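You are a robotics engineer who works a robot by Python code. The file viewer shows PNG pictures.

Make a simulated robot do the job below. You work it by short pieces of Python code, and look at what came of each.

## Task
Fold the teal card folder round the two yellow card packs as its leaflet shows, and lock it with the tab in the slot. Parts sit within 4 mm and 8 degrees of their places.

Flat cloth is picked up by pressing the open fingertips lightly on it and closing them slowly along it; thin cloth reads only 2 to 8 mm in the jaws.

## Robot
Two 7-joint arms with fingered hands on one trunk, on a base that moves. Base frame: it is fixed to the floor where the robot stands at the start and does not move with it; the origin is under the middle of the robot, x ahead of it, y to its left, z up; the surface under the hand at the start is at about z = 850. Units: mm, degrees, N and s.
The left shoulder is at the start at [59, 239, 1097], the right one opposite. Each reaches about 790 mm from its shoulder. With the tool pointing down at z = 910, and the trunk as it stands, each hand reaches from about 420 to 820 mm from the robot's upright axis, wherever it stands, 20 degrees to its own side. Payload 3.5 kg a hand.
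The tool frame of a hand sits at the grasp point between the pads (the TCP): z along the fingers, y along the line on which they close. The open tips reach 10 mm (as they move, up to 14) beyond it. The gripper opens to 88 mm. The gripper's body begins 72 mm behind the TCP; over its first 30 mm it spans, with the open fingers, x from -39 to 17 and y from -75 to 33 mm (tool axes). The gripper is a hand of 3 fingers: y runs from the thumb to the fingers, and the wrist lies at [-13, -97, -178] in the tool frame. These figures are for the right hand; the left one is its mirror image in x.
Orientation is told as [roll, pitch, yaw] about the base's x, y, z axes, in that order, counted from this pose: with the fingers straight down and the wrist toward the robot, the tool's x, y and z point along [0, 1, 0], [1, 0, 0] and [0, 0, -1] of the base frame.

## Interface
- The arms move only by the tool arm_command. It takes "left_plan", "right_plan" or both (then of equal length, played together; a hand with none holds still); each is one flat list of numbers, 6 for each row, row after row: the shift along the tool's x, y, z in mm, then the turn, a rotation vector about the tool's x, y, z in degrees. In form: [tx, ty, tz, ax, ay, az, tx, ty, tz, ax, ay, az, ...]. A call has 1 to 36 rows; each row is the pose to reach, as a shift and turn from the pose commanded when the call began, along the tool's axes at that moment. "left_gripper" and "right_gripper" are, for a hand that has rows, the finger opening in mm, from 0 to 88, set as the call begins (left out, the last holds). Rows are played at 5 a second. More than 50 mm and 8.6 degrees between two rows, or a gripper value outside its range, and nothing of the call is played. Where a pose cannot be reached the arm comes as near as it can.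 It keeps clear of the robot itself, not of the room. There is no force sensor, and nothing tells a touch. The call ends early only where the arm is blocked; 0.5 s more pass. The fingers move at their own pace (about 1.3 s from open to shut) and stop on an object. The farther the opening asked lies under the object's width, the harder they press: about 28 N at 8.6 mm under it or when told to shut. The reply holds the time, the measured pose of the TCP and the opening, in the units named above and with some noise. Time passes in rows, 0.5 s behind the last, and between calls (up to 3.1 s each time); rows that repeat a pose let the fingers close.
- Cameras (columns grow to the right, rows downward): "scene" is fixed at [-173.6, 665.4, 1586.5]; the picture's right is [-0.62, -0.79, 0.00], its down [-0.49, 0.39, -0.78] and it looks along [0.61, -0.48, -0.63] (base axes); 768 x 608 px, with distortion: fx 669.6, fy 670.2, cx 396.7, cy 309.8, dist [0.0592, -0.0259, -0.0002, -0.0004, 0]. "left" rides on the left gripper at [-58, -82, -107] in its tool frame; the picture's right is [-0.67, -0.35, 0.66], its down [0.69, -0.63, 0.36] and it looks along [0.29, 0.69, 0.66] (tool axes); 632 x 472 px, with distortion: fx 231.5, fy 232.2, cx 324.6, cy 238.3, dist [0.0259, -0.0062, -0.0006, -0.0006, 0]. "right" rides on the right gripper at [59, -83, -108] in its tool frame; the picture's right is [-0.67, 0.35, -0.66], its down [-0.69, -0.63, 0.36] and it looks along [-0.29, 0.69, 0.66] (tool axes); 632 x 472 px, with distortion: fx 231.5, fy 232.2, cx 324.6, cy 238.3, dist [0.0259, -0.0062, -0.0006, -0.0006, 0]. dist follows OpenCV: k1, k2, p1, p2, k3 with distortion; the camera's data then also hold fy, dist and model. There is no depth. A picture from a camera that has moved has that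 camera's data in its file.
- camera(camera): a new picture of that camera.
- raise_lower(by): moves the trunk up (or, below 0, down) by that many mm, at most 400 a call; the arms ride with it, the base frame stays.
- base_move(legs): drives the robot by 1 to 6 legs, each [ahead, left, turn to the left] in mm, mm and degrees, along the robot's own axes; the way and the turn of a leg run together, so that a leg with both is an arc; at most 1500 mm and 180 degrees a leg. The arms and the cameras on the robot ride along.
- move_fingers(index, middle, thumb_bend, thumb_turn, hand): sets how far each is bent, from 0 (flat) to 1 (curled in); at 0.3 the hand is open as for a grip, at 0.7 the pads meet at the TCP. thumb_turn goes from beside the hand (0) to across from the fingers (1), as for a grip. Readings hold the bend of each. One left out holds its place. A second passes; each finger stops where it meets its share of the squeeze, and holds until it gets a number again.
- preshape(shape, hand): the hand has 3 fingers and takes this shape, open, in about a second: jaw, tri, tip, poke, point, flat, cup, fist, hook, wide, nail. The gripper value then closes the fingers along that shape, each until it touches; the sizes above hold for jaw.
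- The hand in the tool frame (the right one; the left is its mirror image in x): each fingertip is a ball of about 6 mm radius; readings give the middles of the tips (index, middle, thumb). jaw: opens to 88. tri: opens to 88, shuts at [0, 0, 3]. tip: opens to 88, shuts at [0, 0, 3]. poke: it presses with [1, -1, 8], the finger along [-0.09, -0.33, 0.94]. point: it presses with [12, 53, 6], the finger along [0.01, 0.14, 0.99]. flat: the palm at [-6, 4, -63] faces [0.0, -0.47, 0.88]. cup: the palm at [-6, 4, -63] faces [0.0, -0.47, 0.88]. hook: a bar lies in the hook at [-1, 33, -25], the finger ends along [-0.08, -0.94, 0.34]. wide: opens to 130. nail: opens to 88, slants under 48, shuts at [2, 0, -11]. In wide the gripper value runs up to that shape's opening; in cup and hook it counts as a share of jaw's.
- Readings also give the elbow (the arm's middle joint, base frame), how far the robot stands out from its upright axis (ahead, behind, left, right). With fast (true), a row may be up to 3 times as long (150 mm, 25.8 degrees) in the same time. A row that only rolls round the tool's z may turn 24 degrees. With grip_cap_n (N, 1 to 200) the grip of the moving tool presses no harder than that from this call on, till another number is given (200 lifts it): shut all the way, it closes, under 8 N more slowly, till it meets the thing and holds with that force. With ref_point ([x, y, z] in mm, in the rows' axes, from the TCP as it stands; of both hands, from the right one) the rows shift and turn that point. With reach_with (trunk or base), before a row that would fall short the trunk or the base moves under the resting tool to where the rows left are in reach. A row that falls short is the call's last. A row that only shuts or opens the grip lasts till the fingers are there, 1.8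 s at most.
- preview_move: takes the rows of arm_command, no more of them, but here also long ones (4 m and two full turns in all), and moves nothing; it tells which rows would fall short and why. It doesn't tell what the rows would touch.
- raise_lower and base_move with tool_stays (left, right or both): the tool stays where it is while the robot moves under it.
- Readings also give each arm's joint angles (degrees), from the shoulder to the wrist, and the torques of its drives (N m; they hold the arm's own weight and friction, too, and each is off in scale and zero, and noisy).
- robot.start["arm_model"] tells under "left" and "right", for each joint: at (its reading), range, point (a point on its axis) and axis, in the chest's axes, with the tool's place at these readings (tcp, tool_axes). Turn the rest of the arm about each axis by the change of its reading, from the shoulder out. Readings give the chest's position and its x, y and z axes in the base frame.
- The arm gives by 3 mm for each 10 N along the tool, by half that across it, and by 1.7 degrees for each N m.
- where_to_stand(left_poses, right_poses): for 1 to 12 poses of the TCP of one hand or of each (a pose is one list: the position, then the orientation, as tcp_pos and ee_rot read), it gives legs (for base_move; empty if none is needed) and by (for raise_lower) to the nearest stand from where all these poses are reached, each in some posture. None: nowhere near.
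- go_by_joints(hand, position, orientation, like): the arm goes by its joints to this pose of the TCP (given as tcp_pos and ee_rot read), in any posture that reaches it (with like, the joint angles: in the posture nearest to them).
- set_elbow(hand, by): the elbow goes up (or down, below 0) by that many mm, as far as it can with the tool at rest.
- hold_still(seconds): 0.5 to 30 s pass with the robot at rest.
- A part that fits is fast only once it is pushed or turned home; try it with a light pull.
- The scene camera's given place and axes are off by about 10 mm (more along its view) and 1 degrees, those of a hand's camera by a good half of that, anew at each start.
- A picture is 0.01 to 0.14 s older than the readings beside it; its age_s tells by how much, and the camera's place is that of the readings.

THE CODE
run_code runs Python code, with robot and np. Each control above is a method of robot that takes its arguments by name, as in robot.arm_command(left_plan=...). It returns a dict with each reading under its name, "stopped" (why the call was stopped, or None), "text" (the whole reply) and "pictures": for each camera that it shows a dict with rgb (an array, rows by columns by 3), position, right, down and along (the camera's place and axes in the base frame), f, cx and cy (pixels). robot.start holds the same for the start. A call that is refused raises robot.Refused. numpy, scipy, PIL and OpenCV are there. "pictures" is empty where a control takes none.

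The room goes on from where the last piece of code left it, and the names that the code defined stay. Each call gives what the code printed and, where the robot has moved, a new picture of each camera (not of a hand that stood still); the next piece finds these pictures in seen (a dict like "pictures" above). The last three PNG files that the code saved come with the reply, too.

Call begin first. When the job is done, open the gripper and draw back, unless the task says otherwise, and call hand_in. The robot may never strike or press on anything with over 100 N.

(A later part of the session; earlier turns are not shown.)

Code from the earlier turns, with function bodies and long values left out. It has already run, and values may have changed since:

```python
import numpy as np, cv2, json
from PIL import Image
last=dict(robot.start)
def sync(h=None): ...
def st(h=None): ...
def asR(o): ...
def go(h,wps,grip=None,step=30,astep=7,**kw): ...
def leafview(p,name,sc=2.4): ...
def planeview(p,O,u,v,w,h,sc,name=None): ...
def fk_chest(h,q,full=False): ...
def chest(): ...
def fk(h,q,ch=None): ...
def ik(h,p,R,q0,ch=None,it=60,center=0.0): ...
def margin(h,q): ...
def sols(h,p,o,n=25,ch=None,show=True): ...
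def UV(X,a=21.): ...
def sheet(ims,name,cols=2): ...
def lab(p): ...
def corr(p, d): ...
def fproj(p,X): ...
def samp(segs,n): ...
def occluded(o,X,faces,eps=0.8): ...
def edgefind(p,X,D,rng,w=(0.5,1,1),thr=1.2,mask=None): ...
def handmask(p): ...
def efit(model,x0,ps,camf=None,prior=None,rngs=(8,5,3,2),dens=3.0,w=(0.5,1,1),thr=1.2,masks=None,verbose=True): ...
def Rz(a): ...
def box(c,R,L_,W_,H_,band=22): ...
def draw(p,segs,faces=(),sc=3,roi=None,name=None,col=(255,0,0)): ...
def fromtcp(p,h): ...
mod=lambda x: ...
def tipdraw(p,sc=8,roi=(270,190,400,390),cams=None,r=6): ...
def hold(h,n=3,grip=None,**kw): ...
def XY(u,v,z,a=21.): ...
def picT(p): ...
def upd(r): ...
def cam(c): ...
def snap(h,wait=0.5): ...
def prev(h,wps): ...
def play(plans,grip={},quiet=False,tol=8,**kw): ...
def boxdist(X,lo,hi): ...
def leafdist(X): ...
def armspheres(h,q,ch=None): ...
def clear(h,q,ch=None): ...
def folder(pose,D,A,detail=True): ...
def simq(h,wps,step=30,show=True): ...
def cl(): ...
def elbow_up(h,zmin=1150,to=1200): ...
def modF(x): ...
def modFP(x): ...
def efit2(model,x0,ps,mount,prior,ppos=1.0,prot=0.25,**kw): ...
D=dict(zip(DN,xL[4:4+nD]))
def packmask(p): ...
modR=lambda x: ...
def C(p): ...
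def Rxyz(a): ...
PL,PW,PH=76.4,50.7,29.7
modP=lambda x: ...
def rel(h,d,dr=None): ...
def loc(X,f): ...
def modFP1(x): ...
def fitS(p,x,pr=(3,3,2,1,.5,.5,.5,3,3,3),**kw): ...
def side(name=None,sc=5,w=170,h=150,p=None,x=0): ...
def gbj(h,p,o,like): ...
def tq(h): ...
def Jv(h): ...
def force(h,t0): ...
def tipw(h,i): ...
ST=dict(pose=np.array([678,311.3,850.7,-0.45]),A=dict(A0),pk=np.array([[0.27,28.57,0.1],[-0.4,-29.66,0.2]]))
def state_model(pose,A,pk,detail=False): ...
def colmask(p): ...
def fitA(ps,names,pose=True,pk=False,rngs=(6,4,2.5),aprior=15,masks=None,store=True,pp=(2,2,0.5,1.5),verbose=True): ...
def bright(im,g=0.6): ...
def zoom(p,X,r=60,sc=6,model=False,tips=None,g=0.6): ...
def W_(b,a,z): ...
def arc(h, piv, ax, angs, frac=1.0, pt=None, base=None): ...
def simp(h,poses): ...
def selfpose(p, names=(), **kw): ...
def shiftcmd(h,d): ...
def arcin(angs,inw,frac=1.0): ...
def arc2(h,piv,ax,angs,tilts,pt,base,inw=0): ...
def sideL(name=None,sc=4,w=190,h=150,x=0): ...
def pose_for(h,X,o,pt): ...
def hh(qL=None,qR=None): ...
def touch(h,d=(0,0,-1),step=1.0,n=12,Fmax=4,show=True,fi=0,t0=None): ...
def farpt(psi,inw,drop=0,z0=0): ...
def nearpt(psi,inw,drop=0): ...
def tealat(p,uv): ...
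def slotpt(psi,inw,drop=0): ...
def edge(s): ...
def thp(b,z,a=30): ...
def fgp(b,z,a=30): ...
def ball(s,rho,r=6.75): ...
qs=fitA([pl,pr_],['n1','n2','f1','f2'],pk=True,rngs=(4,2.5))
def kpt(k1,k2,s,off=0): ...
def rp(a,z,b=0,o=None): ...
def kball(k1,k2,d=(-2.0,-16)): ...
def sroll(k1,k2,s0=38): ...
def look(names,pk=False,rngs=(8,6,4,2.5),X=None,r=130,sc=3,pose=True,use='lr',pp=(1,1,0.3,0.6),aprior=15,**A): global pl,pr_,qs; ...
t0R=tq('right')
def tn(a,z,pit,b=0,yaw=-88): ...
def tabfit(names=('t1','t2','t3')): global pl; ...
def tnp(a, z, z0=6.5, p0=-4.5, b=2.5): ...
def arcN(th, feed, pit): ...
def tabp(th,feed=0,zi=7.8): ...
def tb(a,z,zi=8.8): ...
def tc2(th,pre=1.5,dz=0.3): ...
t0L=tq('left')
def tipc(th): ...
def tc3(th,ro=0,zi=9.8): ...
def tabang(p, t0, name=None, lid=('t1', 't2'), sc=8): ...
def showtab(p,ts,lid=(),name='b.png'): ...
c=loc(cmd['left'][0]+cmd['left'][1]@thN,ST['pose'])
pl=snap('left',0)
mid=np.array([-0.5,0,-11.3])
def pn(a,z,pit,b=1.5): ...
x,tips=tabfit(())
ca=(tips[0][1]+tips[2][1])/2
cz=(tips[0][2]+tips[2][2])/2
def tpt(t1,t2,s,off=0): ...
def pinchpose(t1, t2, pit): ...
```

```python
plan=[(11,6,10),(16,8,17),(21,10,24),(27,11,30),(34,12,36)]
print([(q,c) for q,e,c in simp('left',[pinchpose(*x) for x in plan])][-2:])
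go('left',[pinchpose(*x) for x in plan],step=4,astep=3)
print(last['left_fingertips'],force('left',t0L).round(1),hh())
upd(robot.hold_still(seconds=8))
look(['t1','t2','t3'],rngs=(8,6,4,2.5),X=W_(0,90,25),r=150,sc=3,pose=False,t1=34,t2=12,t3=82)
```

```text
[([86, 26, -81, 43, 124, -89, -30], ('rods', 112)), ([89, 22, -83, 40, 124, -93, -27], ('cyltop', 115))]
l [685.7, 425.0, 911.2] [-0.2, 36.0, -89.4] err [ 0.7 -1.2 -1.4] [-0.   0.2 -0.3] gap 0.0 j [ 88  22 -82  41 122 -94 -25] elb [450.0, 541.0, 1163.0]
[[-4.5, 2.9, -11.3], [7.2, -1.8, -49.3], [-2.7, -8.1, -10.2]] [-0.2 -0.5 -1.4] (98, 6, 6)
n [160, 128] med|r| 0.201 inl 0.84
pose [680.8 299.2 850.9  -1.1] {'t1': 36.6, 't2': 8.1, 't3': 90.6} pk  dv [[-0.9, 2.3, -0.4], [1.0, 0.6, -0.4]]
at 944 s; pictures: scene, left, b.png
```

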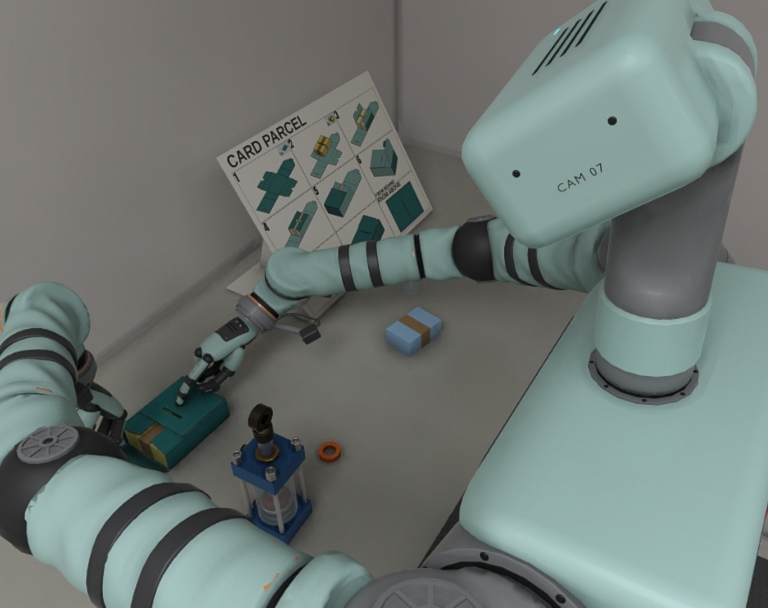

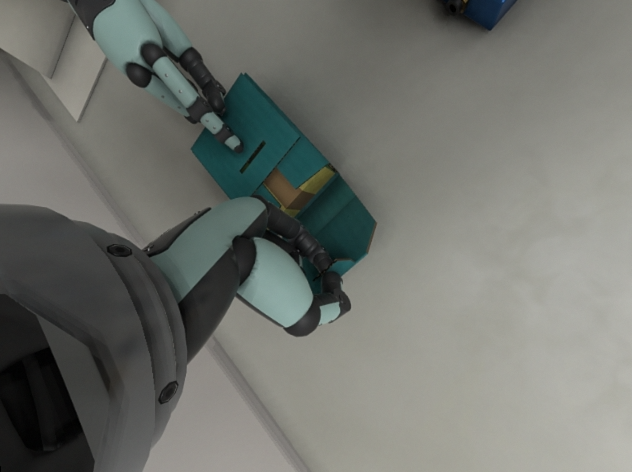

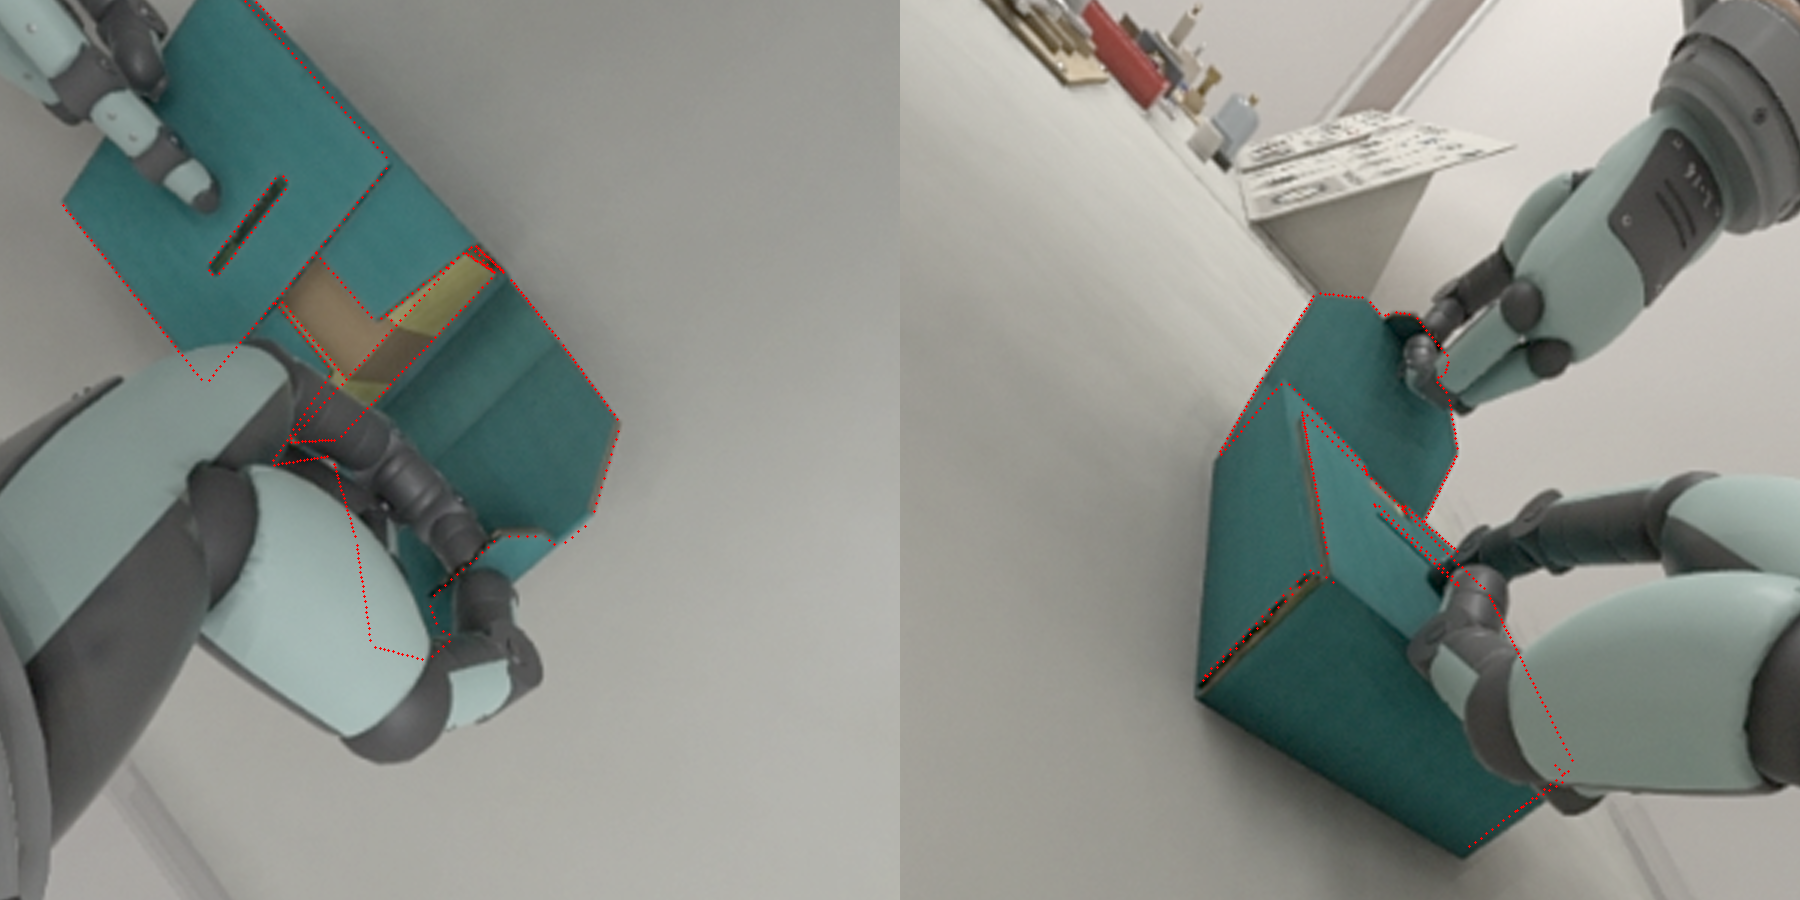

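```python
go('left',[pinchpose(27,9,28),pinchpose(19,7,19)],step=4,astep=3,quiet=True)
hold('left',4,grip=24,quiet=True)
go('left',[rel('left',[0,-6,25]),(W_(0,190,95),[0,0,-88])],step=12,astep=5)
look(['t1','t2','t3','k1','k2'],rngs=(10,6,4,2.5),X=W_(0,90,25),r=130,sc=3,pose=True,t1=15,t2=3,t3=86,aprior=5)
print(tpt(ST['A']['t1'],ST['A']['t2'],57.75))
itL=np.array([-10.5,52.5,0.])
q0=np.array(last['left_joint angles'],float)
for yaw in (-65,-75,-88):
  for pit in (-5,-12,-24):
    out=[];q=q0.copy()
    for (b,a,z) in [(0,165,40),(0,163,10),(0,140,45),(0,90,70),(0,30,46)]:
        p,R=pose_for('left',W_(b,a,z),[0,pit,yaw],itL)
        q,e,an=ik('left',p,R,q);c=clear('left',q)
        out.append((c[0],c[1],round(e),round(margin('left',q)),hh(qL=q)[0]))
    print(yaw,pit,out)
```

```text
l [683.0, 488.9, 943.9] [0.0, 0.1, -88.2] err [-1.5 -0.2 -2. ] [ 0.1  0.  -0.2] gap 24.3 j [ 75  45 -62  55 140 -86 -47] elb [415.0, 674.0, 1146.0]
n [226, 127] med|r| 0.216 inl 0.81
pose [679.6 298.8 850.9  -1.1] {'t1': 22.1, 't2': 1.3, 't3': 28.3, 'k1': 97.1, 'k2': 81.8} pk  dv [[-0.6, 0.0, -1.0], [0.1, 0.1, 0.2]]
(np.float64(146.16060910055782), np.float64(37.44618278798292))
-65 -5 [('rods', 62, 0, 37, 218), ('rods', 41, 0, 38, 216), ('rods', 62, 0, 40, 193), ('rods', 77, 0, 45, 147), ('rods', 62, 0, 52, 84)]
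-65 -12 [('rods', 46, 0, 33, 221), ('rods', 27, 0, 33, 220), ('rods', 44, 0, 36, 196), ('rods', 58, 0, 42, 149), ('rods', 41, 0, 49, 87)]
-65 -24 [('rods', 23, 0, 23, 226), ('rods', 9, 0, 22, 225), ('rods', 15, 0, 26, 201), ('rods', 18, 0, 32, 153), ('rods', -3, 0, 39, 91)]
-75 -5 [('rods', 60, 0, 29, 217), ('rods', 39, 0, 29, 216), ('rods', 59, 0, 31, 193), ('rods', 74, 0, 34, 147), ('rods', 59, 0, 40, 83)]
-75 -12 [('rods', 46, 0, 24, 221), ('rods', 25, 0, 24, 220), ('rods', 43, 0, 26, 196), ('rods', 54, 0, 30, 149), ('rods', 40, 0, 36, 86)]
-75 -24 [('rods', 21, 0, 13, 226), ('rods', 1, 0, 13, 226), ('rods', 16, 0, 16, 201), ('rods', 19, 0, 21, 153), ('rods', 1, 0, 26, 91)]
-88 -5 [('rods', 60, 0, 19, 216), ('rods', 44, 0, 20, 214), ('rods', 61, 0, 21, 191), ('rods', 74, 0, 24, 145), ('rods', 62, 0, 28, 82)]
-88 -12 [('rods', 48, 0, 13, 219), ('rods', 41, 2, 8, 218), ('rods', 287, 821, 0, 101), ('rods', 287, 834, 0, 160), ('rods', 287, 917, 0, 315)]
-88 -24 [('rods', 27, 13, 1, 221), ('rods', 11, 24, 1, 219), ('rods', 39, 4, 0, 199), ('rods', 287, 800, 0, 97), ('rods', 287, 848, 0, 195)]
at 952 s; pictures: scene, left, b.png
```

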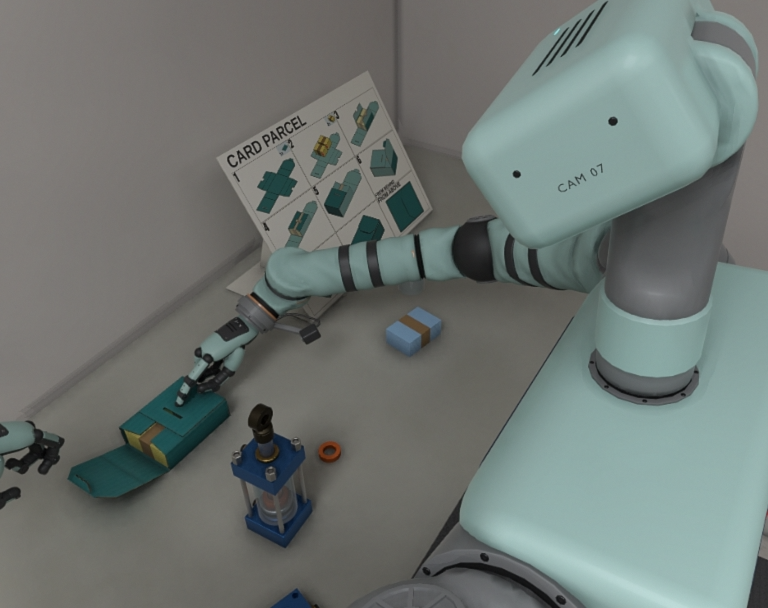

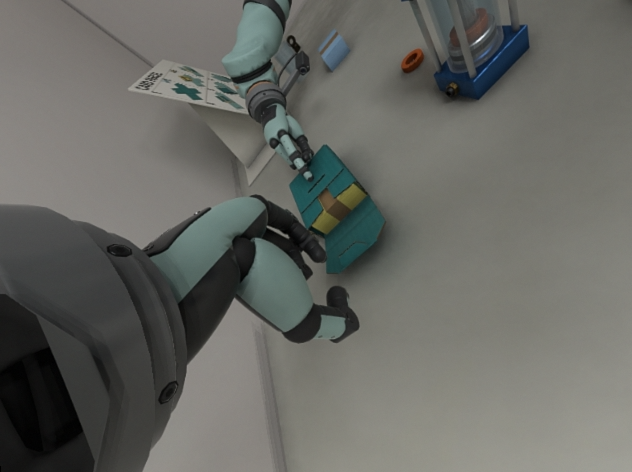

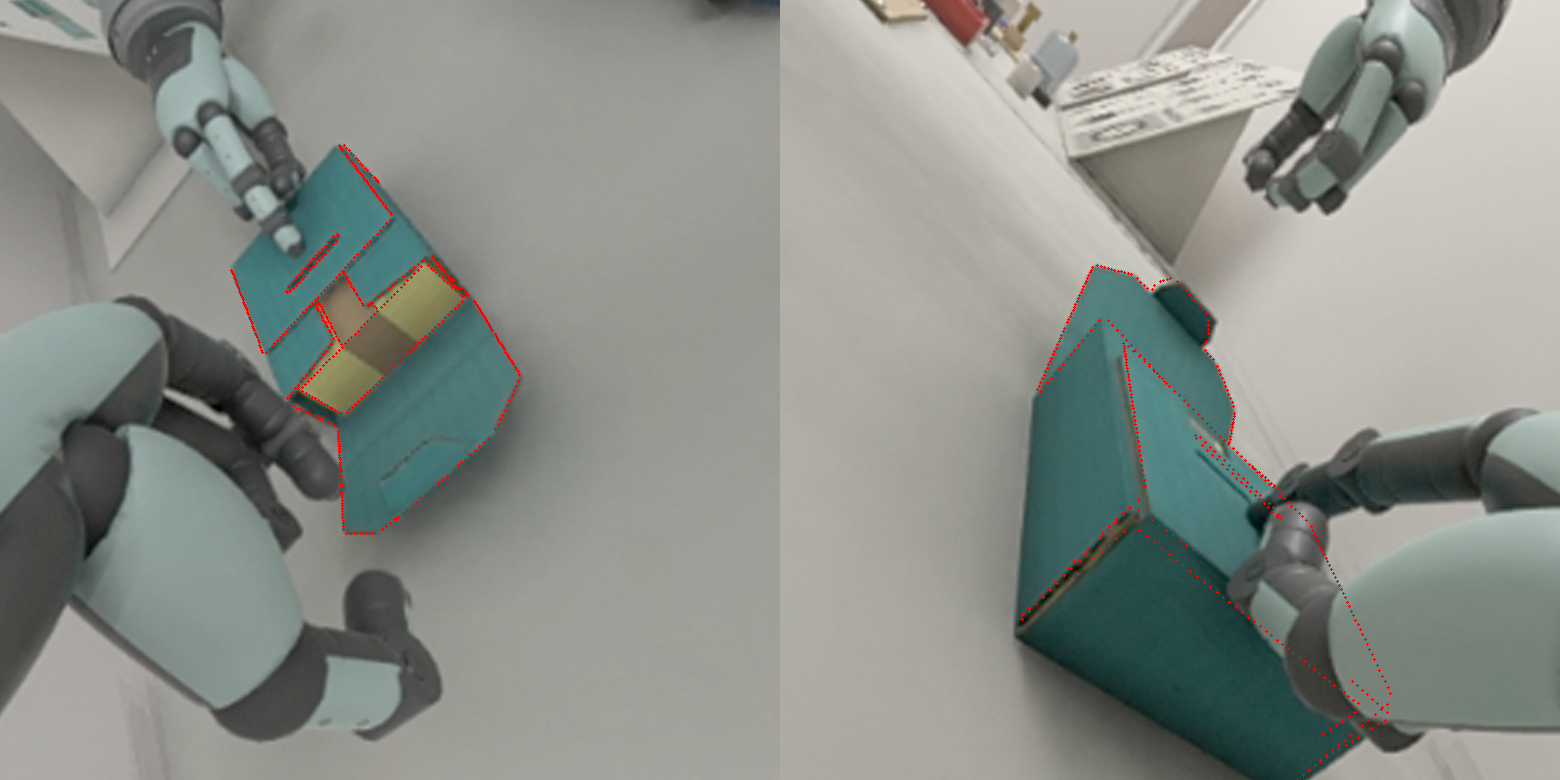

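```python
print(ST.keys())
print(ST['A'], ST['pose'])
st()
```

```text
dict_keys(['pose', 'A', 'pk'])
{'n1': np.float64(87.17667054046531), 'n2': np.float64(93.46021017563585), 'f1': np.float64(87.01577066927224), 'f2': np.float64(94.38321975318382), 'k1': np.float64(97.11116471916537), 'k2': np.float64(81.75325001910421), 't1': np.float64(22.11773655761704), 't2': np.float64(1.298713868065158), 't3': np.float64(28.334858143498952)} [679.59027754 298.84844299 850.87234772  -1.12259561]
left [682.9, 489.0, 944.0] [0.1, 0.1, -88.2] gap 24.3 j [74.7, 44.7, -62.3, 55.0, 140.0, -85.4, -46.6] elb [415.0, 674.0, 1146.0]
right [676.8, 234.3, 867.4] [0.2, -24.8, 72.1] gap 80.3 j [57.1, 37.7, -55.1, 63.5, 135.7, -48.1, -59.7] elb [385.0, -53.0, 1057.0]
at 952 s; pictures: none, as the robot has not moved
```

```python
ST['A'].update(t3=86,k1=94,k2=86)
pl=snap('left');pr_=snap('right',0);ps_=cam('scene')
X=W_(0,30,25)
sheet([zoom(pl,X,r=150,sc=3,model=True),zoom(pr_,X,r=150,sc=3,model=True)],'b.png',2)
Image.fromarray(zoom(ps_,X,r=100,sc=8)).save('a.png')
```

```text
at 952 s; pictures: scene, b.png, a.png
```

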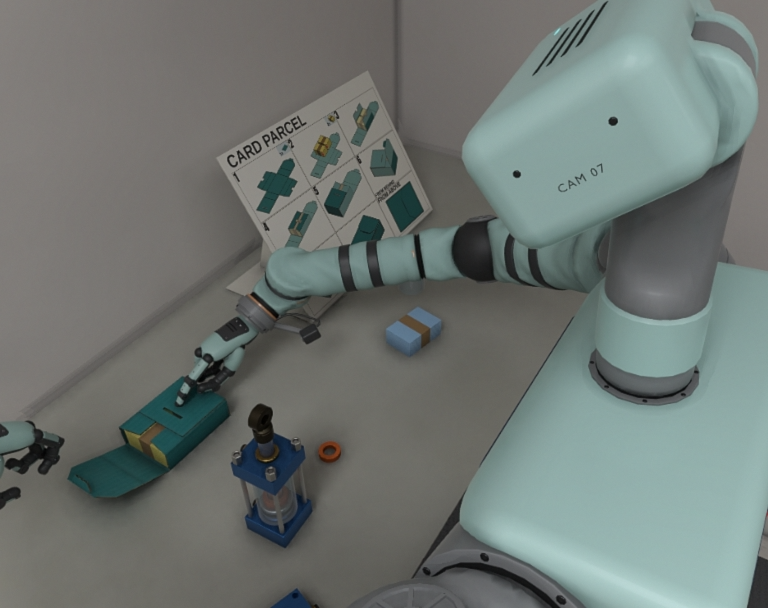

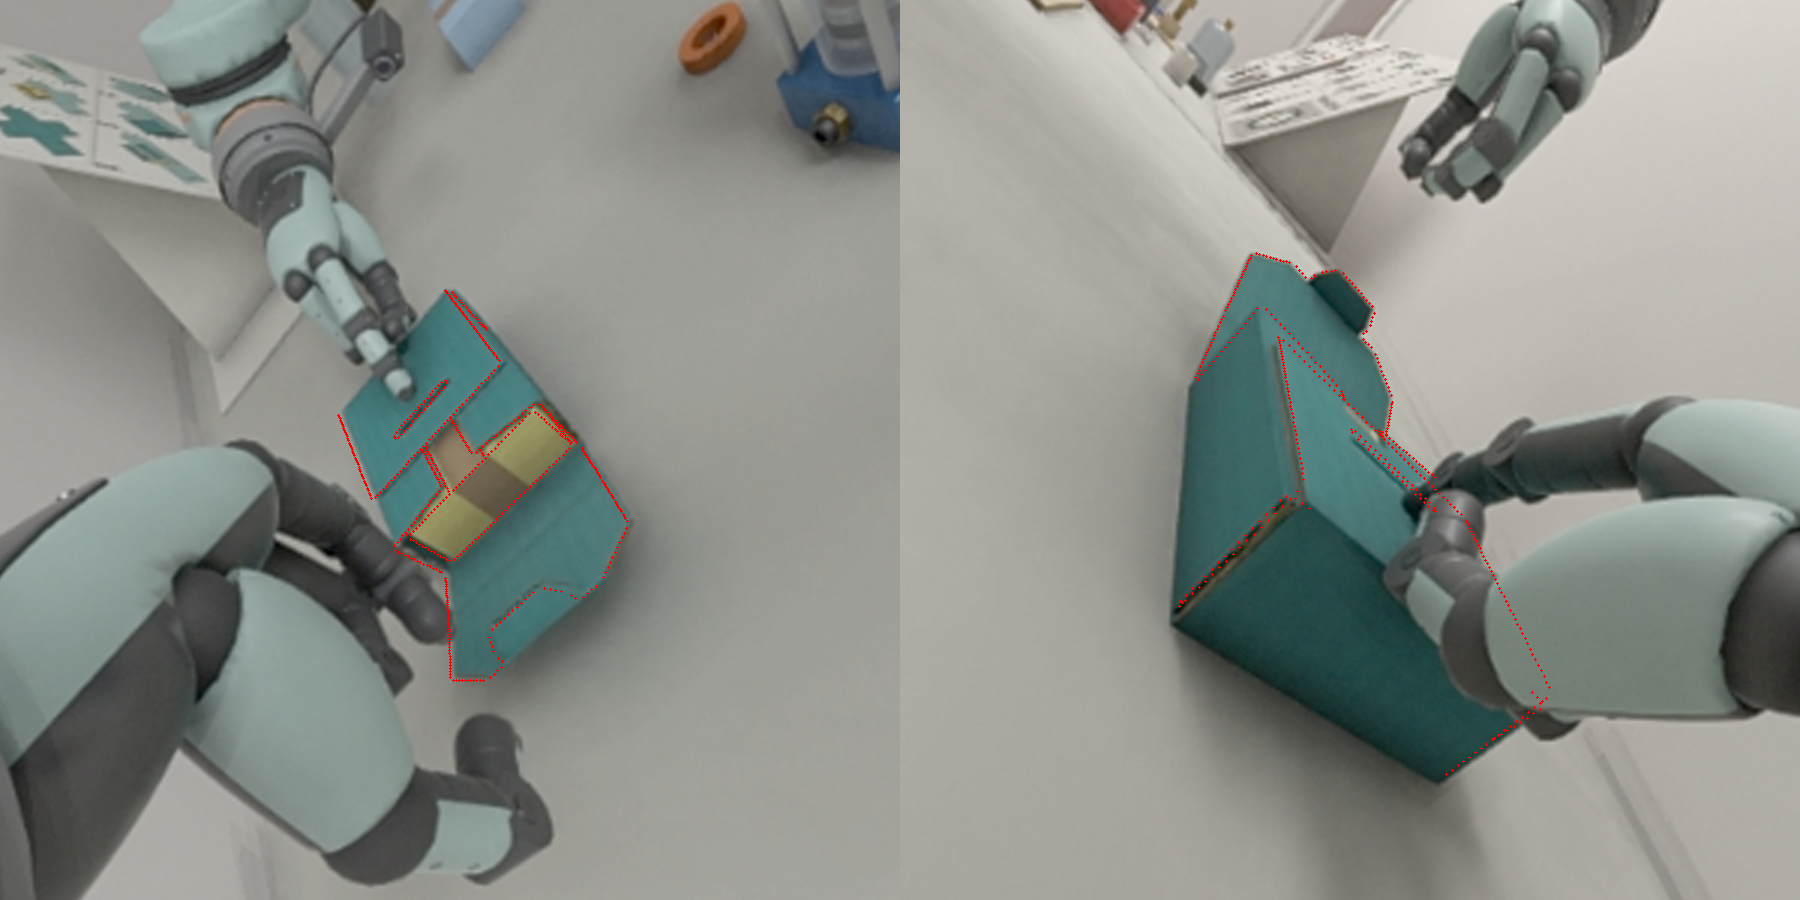

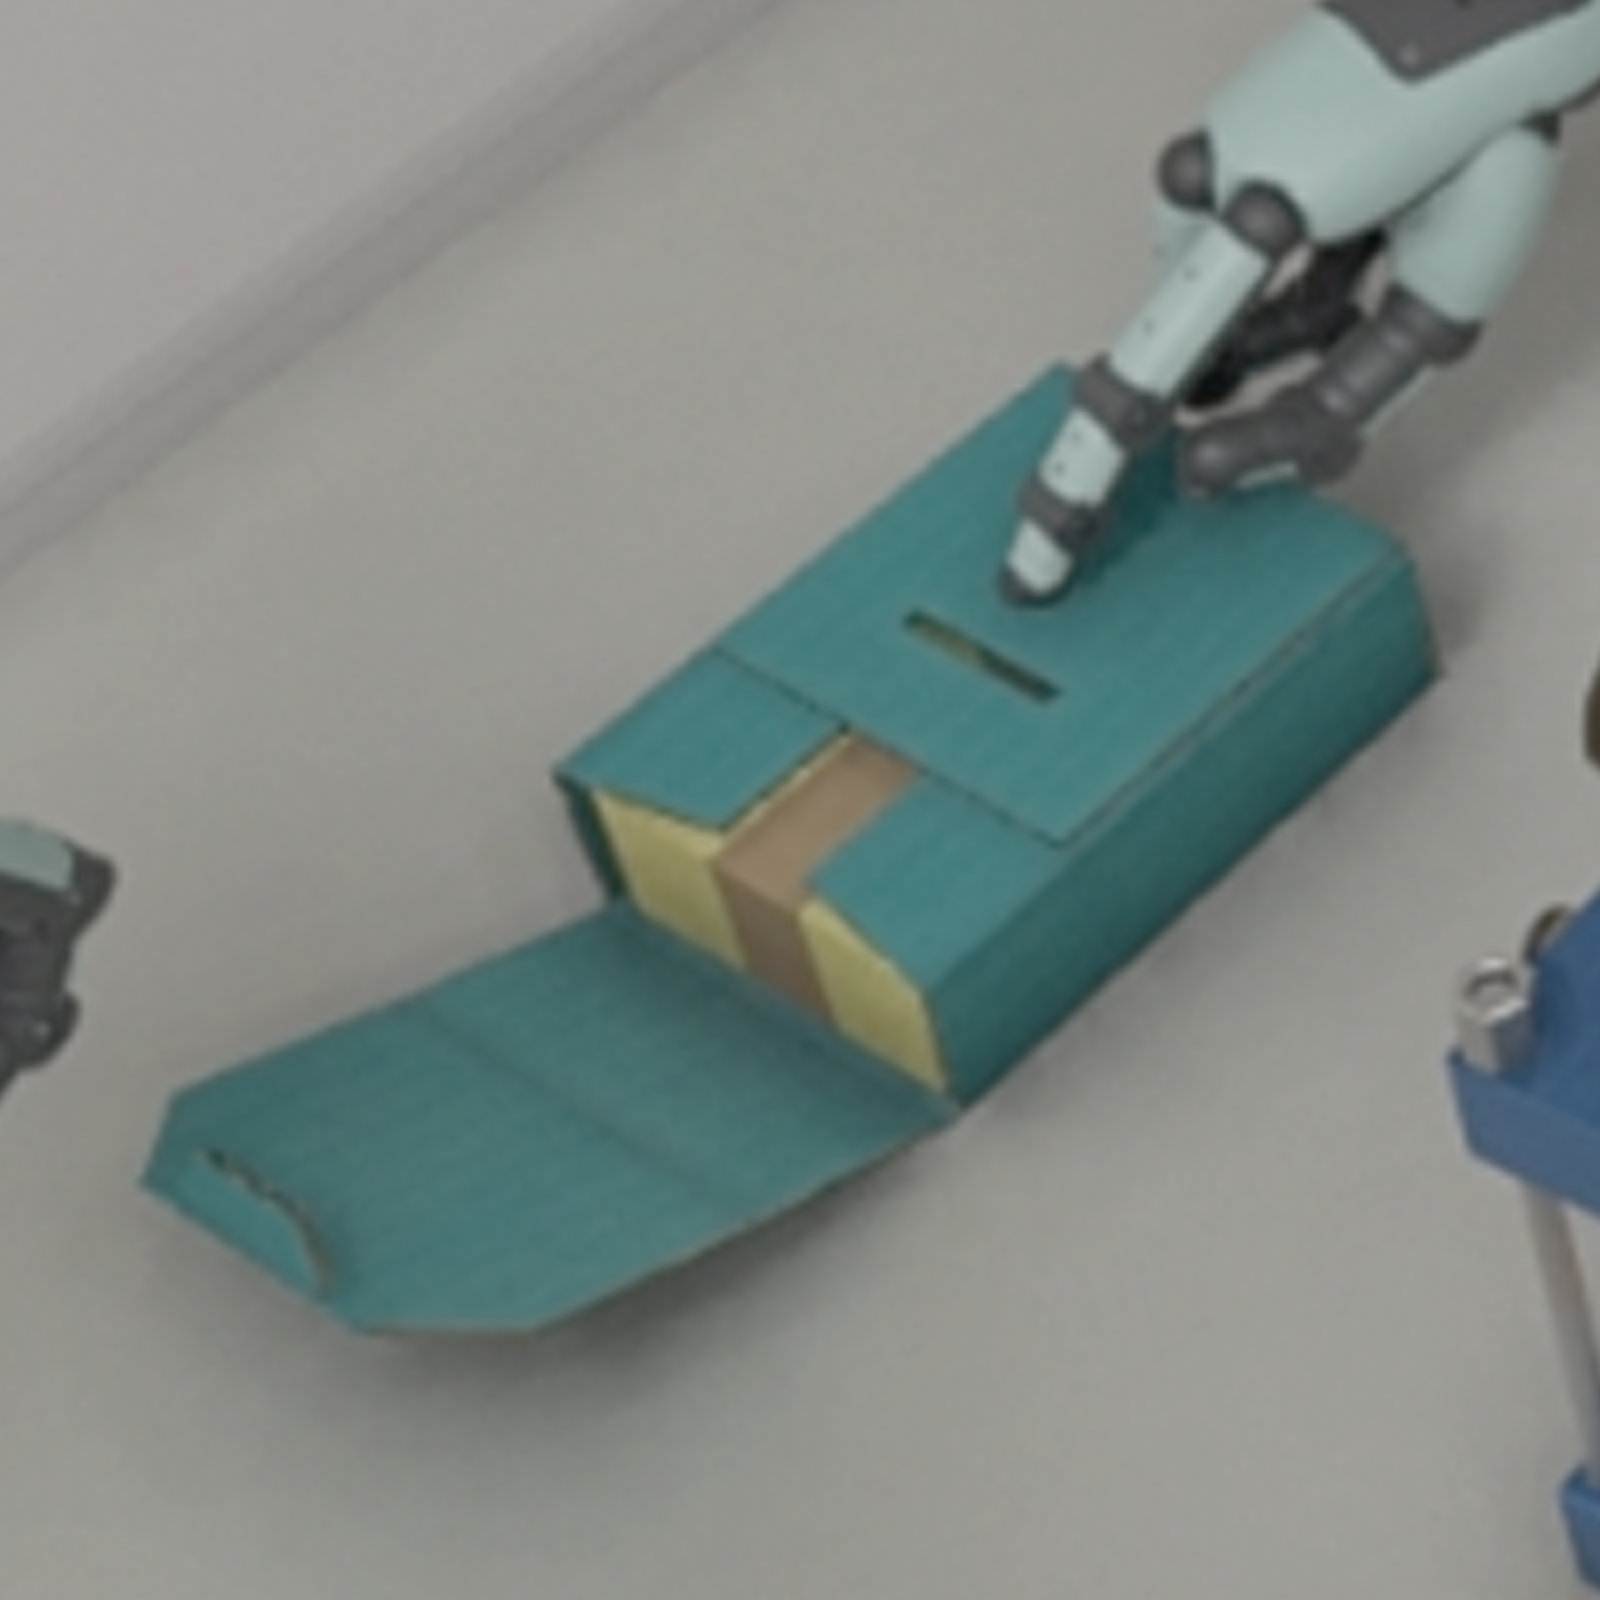

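```python
print(PL,PW,PH,D)
print('F',force('right',t0R).round(1), loc(tipw('right',0),ST['pose']).round(1))
da=Rz(ST['pose'][3])@np.array([0,1.,0])
go('right',[rel('right',-da*2.5)],step=0.7);hold('right',2,quiet=True)
print('F',force('right',t0R).round(1), loc(tipw('right',0),ST['pose']).round(1))
look(['k1','k2','n1','f1','t1'],pk=False,X=W_(0,0,30),r=80,sc=6,k1=91,k2=89,aprior=5)
print(kpt(ST['A']['k1'],ST['A']['k2'],D['sp']))
```

```text
76.4 50.7 29.7 {'La': 115, 'Wb': 84.3, 'sw': 33, 'st': 34.2, 'stt': np.float64(99.62338408054397), 'nw': np.float64(17.578938576875128), 'nw2': np.float64(13.32470185176521), 'nd': np.float64(13.054784240150092), 'kw': 36, 'kt': 79.3, 'kwid': np.float64(84.72378655531298), 'sp': 57.4, 'sl': np.float64(35.655742870420276), 'slw': 4.6, 'tw': 38.5, 'tl': 57.75, 'tcw': np.float64(51.06037498635302), 'tch': np.float64(16.86366880923917), 'tabl': 13.4, 'tabw': np.float64(32.55995015269094), 'tabw2': np.float64(22.236015823360255), 'tabs': np.float64(5.326938000053107), 'sa': np.float64(111.54395432067359)}
F [-0.  -1.3 10.2] [  2.1 -16.1  38.7]
r [676.2, 233.0, 868.0] [0.1, -24.8, 72.2] err [0.5 1.9 3.2] [ 0.8 -0.2  0.2] gap 0.1 j [ 57  38 -55  63 136 -48 -60] elb [387.0, -52.0, 1054.0]
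F [ 0.3 -0.3 10.3] [  0.8 -16.3  39.3]
n [224, 127] med|r| 0.188 inl 0.81
pose [679.8 298.5 850.8  -1.1] {'k1': 94.1, 'k2': 86.0, 'n1': 88.0, 'f1': 87.0, 't1': 22.0} pk  dv [[-0.9, 0.2, -0.2], [-0.9, -1.0, -0.1]]
(np.float64(2.4654628233777345), np.float64(35.86158383136652))
at 955 s; pictures: scene, right, b.png
```

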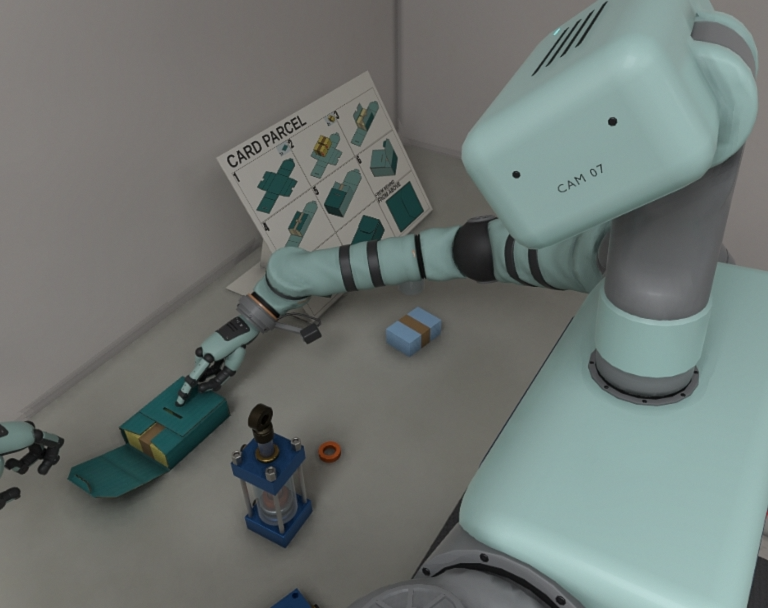

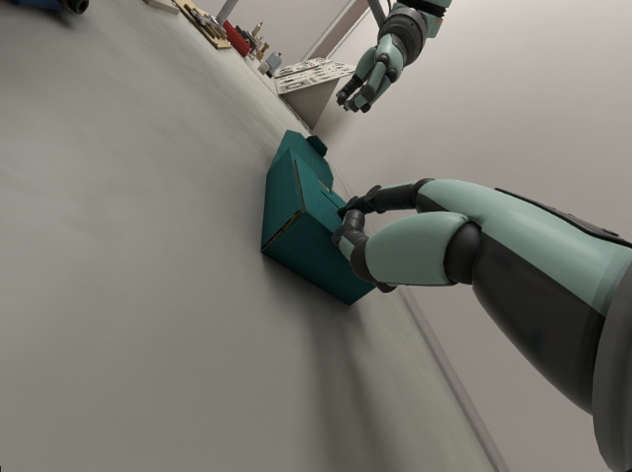

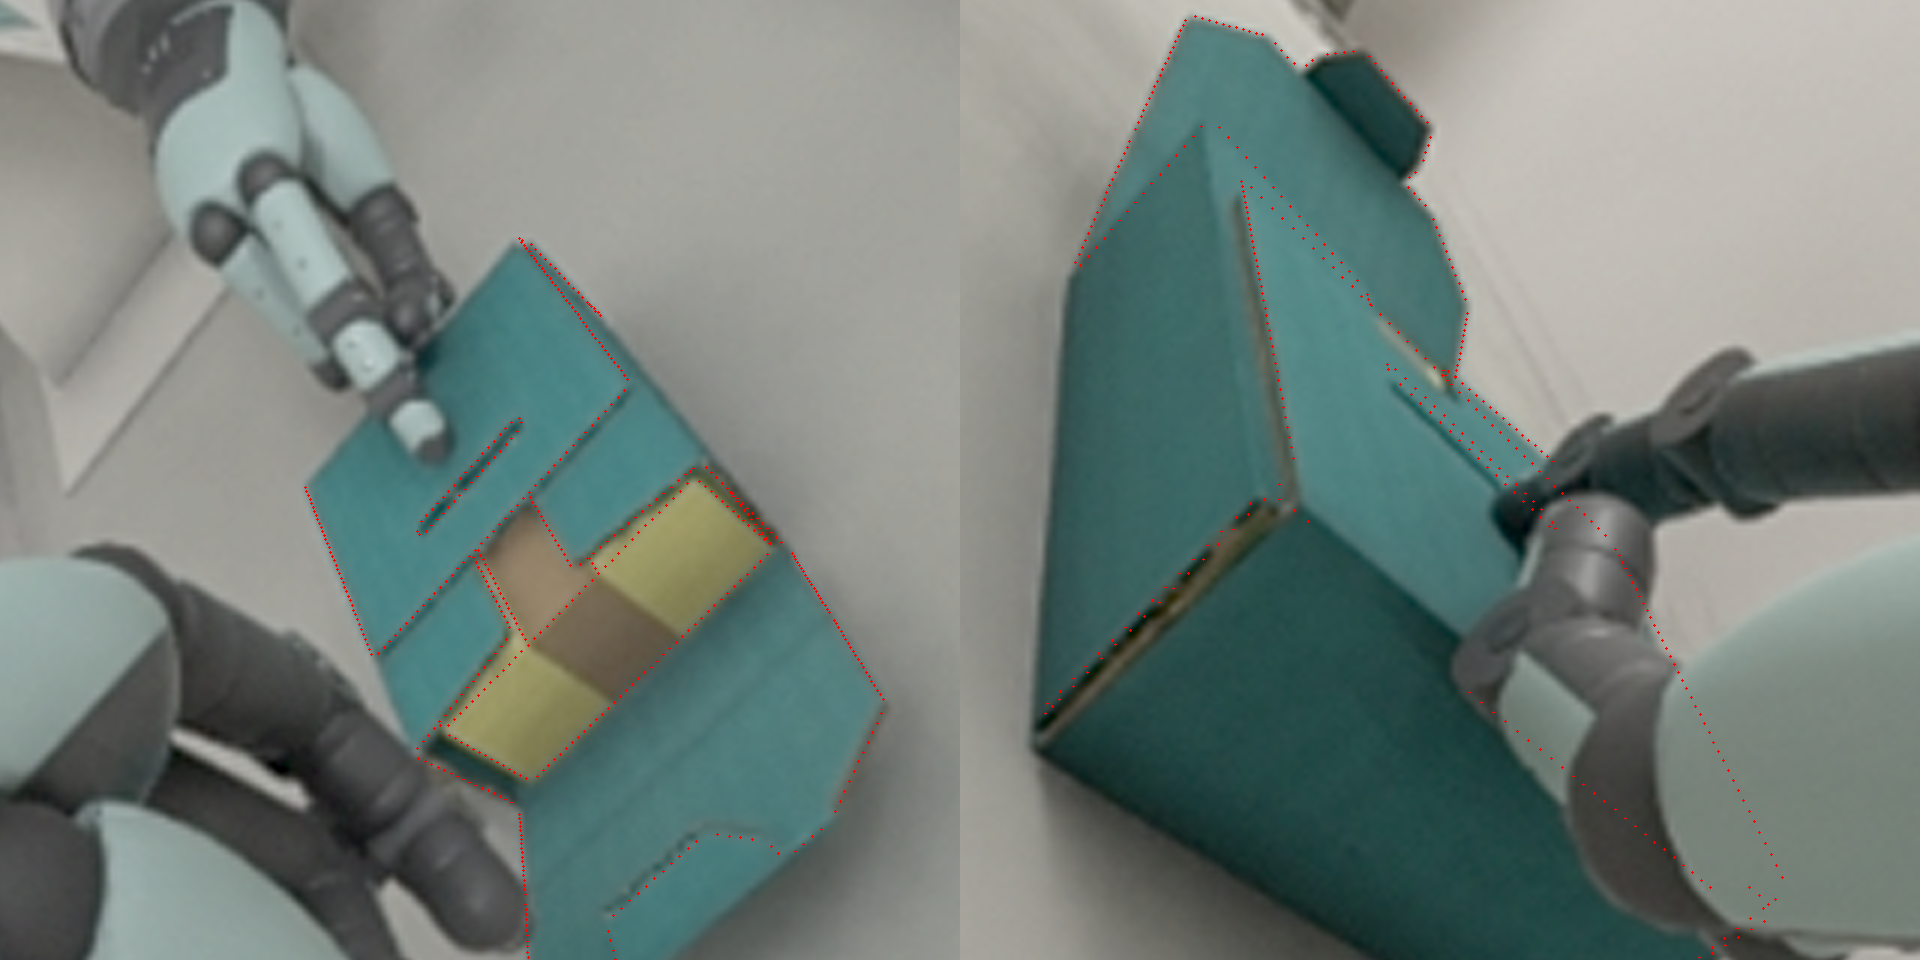

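```python
ref=pl
def flow(p0,p1,X,r=7):
    u,v=fproj(C(p0),X)[0];u=int(round(u));v=int(round(v))
    g0=cv2.cvtColor(p0['rgb'],cv2.COLOR_RGB2GRAY);g1=cv2.cvtColor(p1['rgb'],cv2.COLOR_RGB2GRAY)
    n,s,e=cv2.calcOpticalFlowPyrLK(g0,g1,np.float32([[u,v]]),None,winSize=(2*r+1,2*r+1),maxLevel=1)
    d=n[0]-[u,v]
    J=np.array([fproj(C(p0),X+Rz(ST['pose'][3])@e_)[0]-fproj(C(p0),X)[0] for e_ in np.eye(3)[:2]]).T
    return np.linalg.solve(J,d).round(1)
def rep(p1):
    print('slot ends',flow(ref,p1,W_(17,2.5,36)),flow(ref,p1,W_(-17,2.5,36)),'panel corners',flow(ref,p1,W_(42,24,36)),flow(ref,p1,W_(-42,24,36)),'base',flow(ref,p1,W_(-42,57,0)),flow(ref,p1,W_(-12,50,31)))
for k in range(2):
    go('right',[rel('right',-da*1.3)],step=0.7,quiet=True);hold('right',2,quiet=True)
    print('F',force('right',t0R).round(1), loc(tipw('right',0),ST['pose']).round(1))
    p1=snap('left');rep(p1)
```

```text
F [ 0.8  0.7 10.9] [  1.8 -17.7  38.6]
slot ends [ 0.5 -2.5] [ 0.7 -1.7] panel corners [ 0.1 -0.6] [ 0.1 -1.6] base [ 0.1 -0.1] [ 0.  -0.1]
F [ 1.4  1.6 10.1] [  1.1 -18.9  39.5]
slot ends [-1.8 -3.9] [-0.8 -3.5] panel corners [ 0.3 -2.4] [-0.  -3.8] base [-0.2 -0.2] [-0.2 -0.6]
at 958 s; pictures: scene, right
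```

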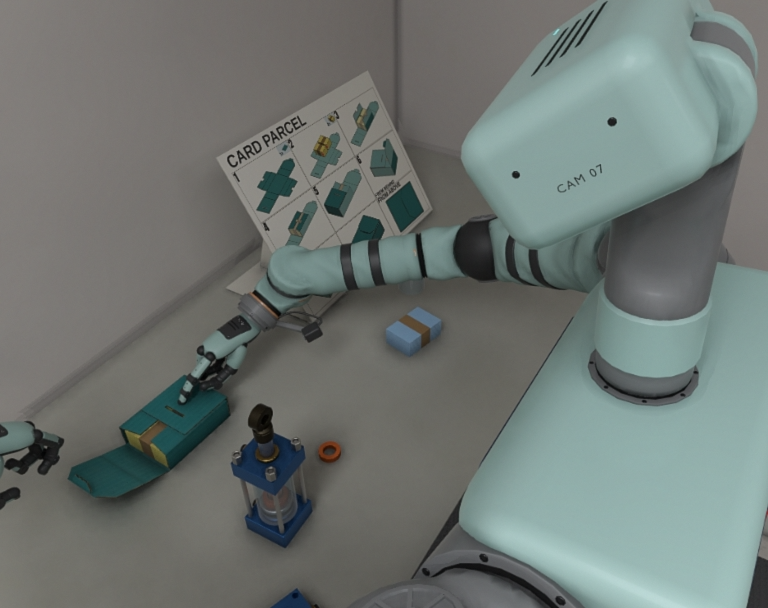

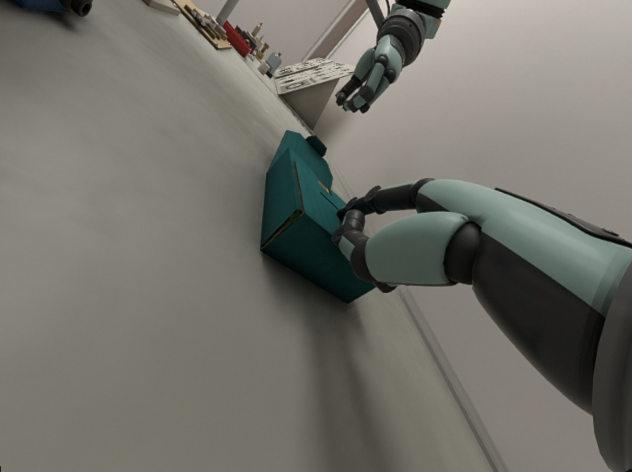

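```python
r=upd(robot.preshape(shape='point',hand='left'));print(last['left_fingertips']);sync('left')
itL=[-10.5,52.5,0]
def lp(a,z,b=0,pit=-8,yaw=-72): return pose_for('left',W_(b,a,z),[0,pit,yaw],itL)
simq('left',[lp(120,110),lp(70,100)])
simq('left',[lp(120,110,pit=0),lp(60,90,pit=0)])
simq('left',[lp(120,110),lp(170,70),lp(165,20),lp(140,20)])
cl();print(hh())
```

```text
[[-12.4, 55.2, -2.0], [7.6, -5.8, -45.2], [-15.4, 28.6, -23.4]]
 sim left [ 71.  47. -63.  72. 127. -59. -32.] clear ('rods', 85) margin 26 err 0.0
 sim left [ 76.  44. -69.  69. 124. -63. -24.] clear ('rods', 101) margin 27 err 0.0
 sim left [ 61.  46. -59.  60. 132. -62. -50.] clear ('rods', 36) margin 26 err 0.0
clear {'left': ('rods', 101), 'right': ('leaf', 50)}
(198, 6, 6)
at 960 s; pictures: scene, right, left
```

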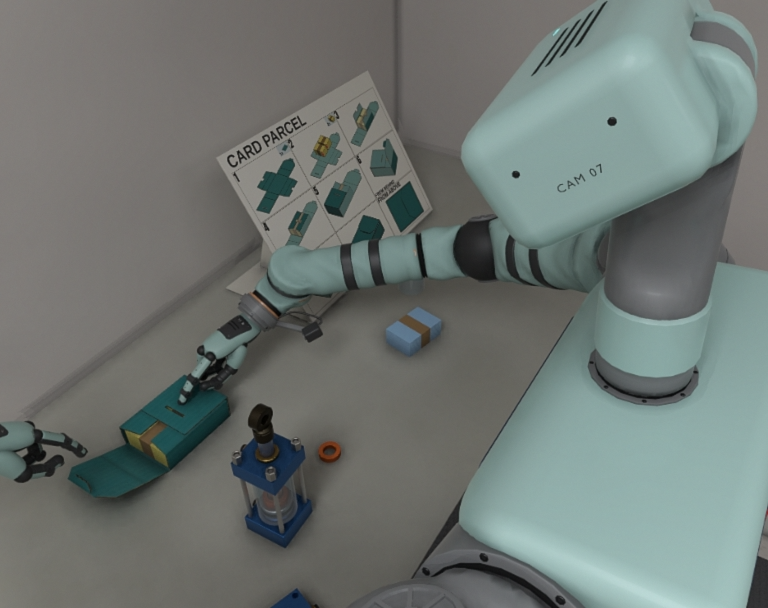

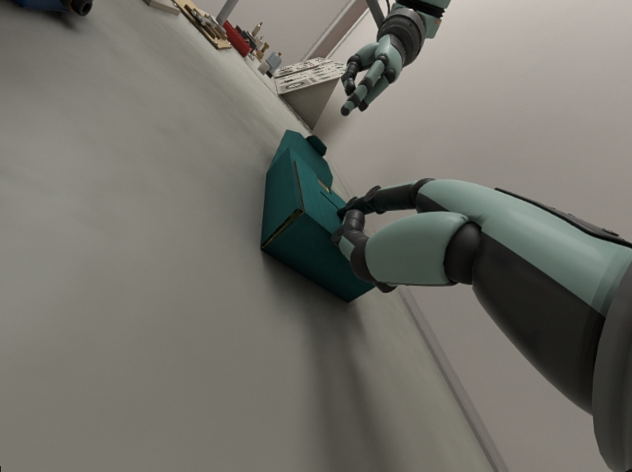

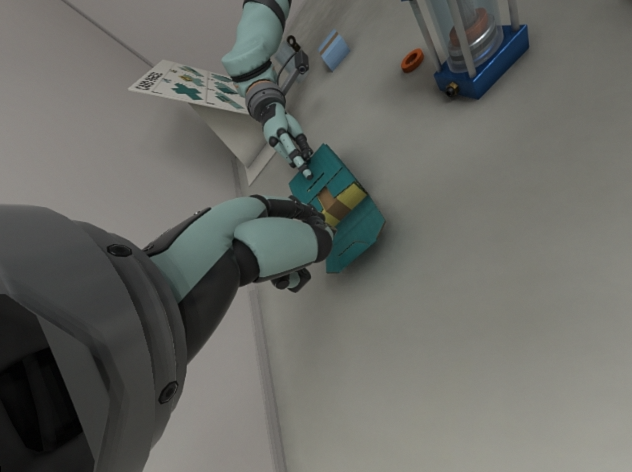

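```python
go('left',[lp(120,110,pit=0),lp(55,85,pit=3,b=15,yaw=-80)]);print(last['left_fingertips'],hh());cl()
look(['k1','k2','n1','f1'],pk=False,X=W_(0,5,30),r=80,sc=6,k1=89.5,k2=90.5,aprior=5,use='l')
print(kpt(ST['A']['k1'],ST['A']['k2'],D['sp']))
Image.fromarray(zoom(qs[0],W_(0,5,36),r=50,sc=12)).save('a.png')
```

```text
l [696.8, 403.3, 938.9] [-0.1, 2.8, -80.0] err [-0.3 -3.3  0.3] [-0.2  0.1  0. ] gap 0.0 j [ 80  36 -68  53 131 -74 -34] elb [440.0, 618.0, 1150.0]
[[-12.1, 52.0, -1.1], [7.8, -6.4, -49.4], [-15.7, 26.1, -22.9]] (117, 6, 6)
clear {'left': ('rods', 105), 'right': ('leaf', 51)}
n [230] med|r| 0.147 inl 0.85
pose [679.7 297.9 850.8  -1.2] {'k1': 88.8, 'k2': 90.2, 'n1': 87.2, 'f1': 87.0} pk  dv [[-0.1, 1.9, -0.3]]
(np.float64(-0.8679680003721018), np.float64(37.04552109408239))
at 962 s; pictures: scene, right, left, b.png, a.png
```

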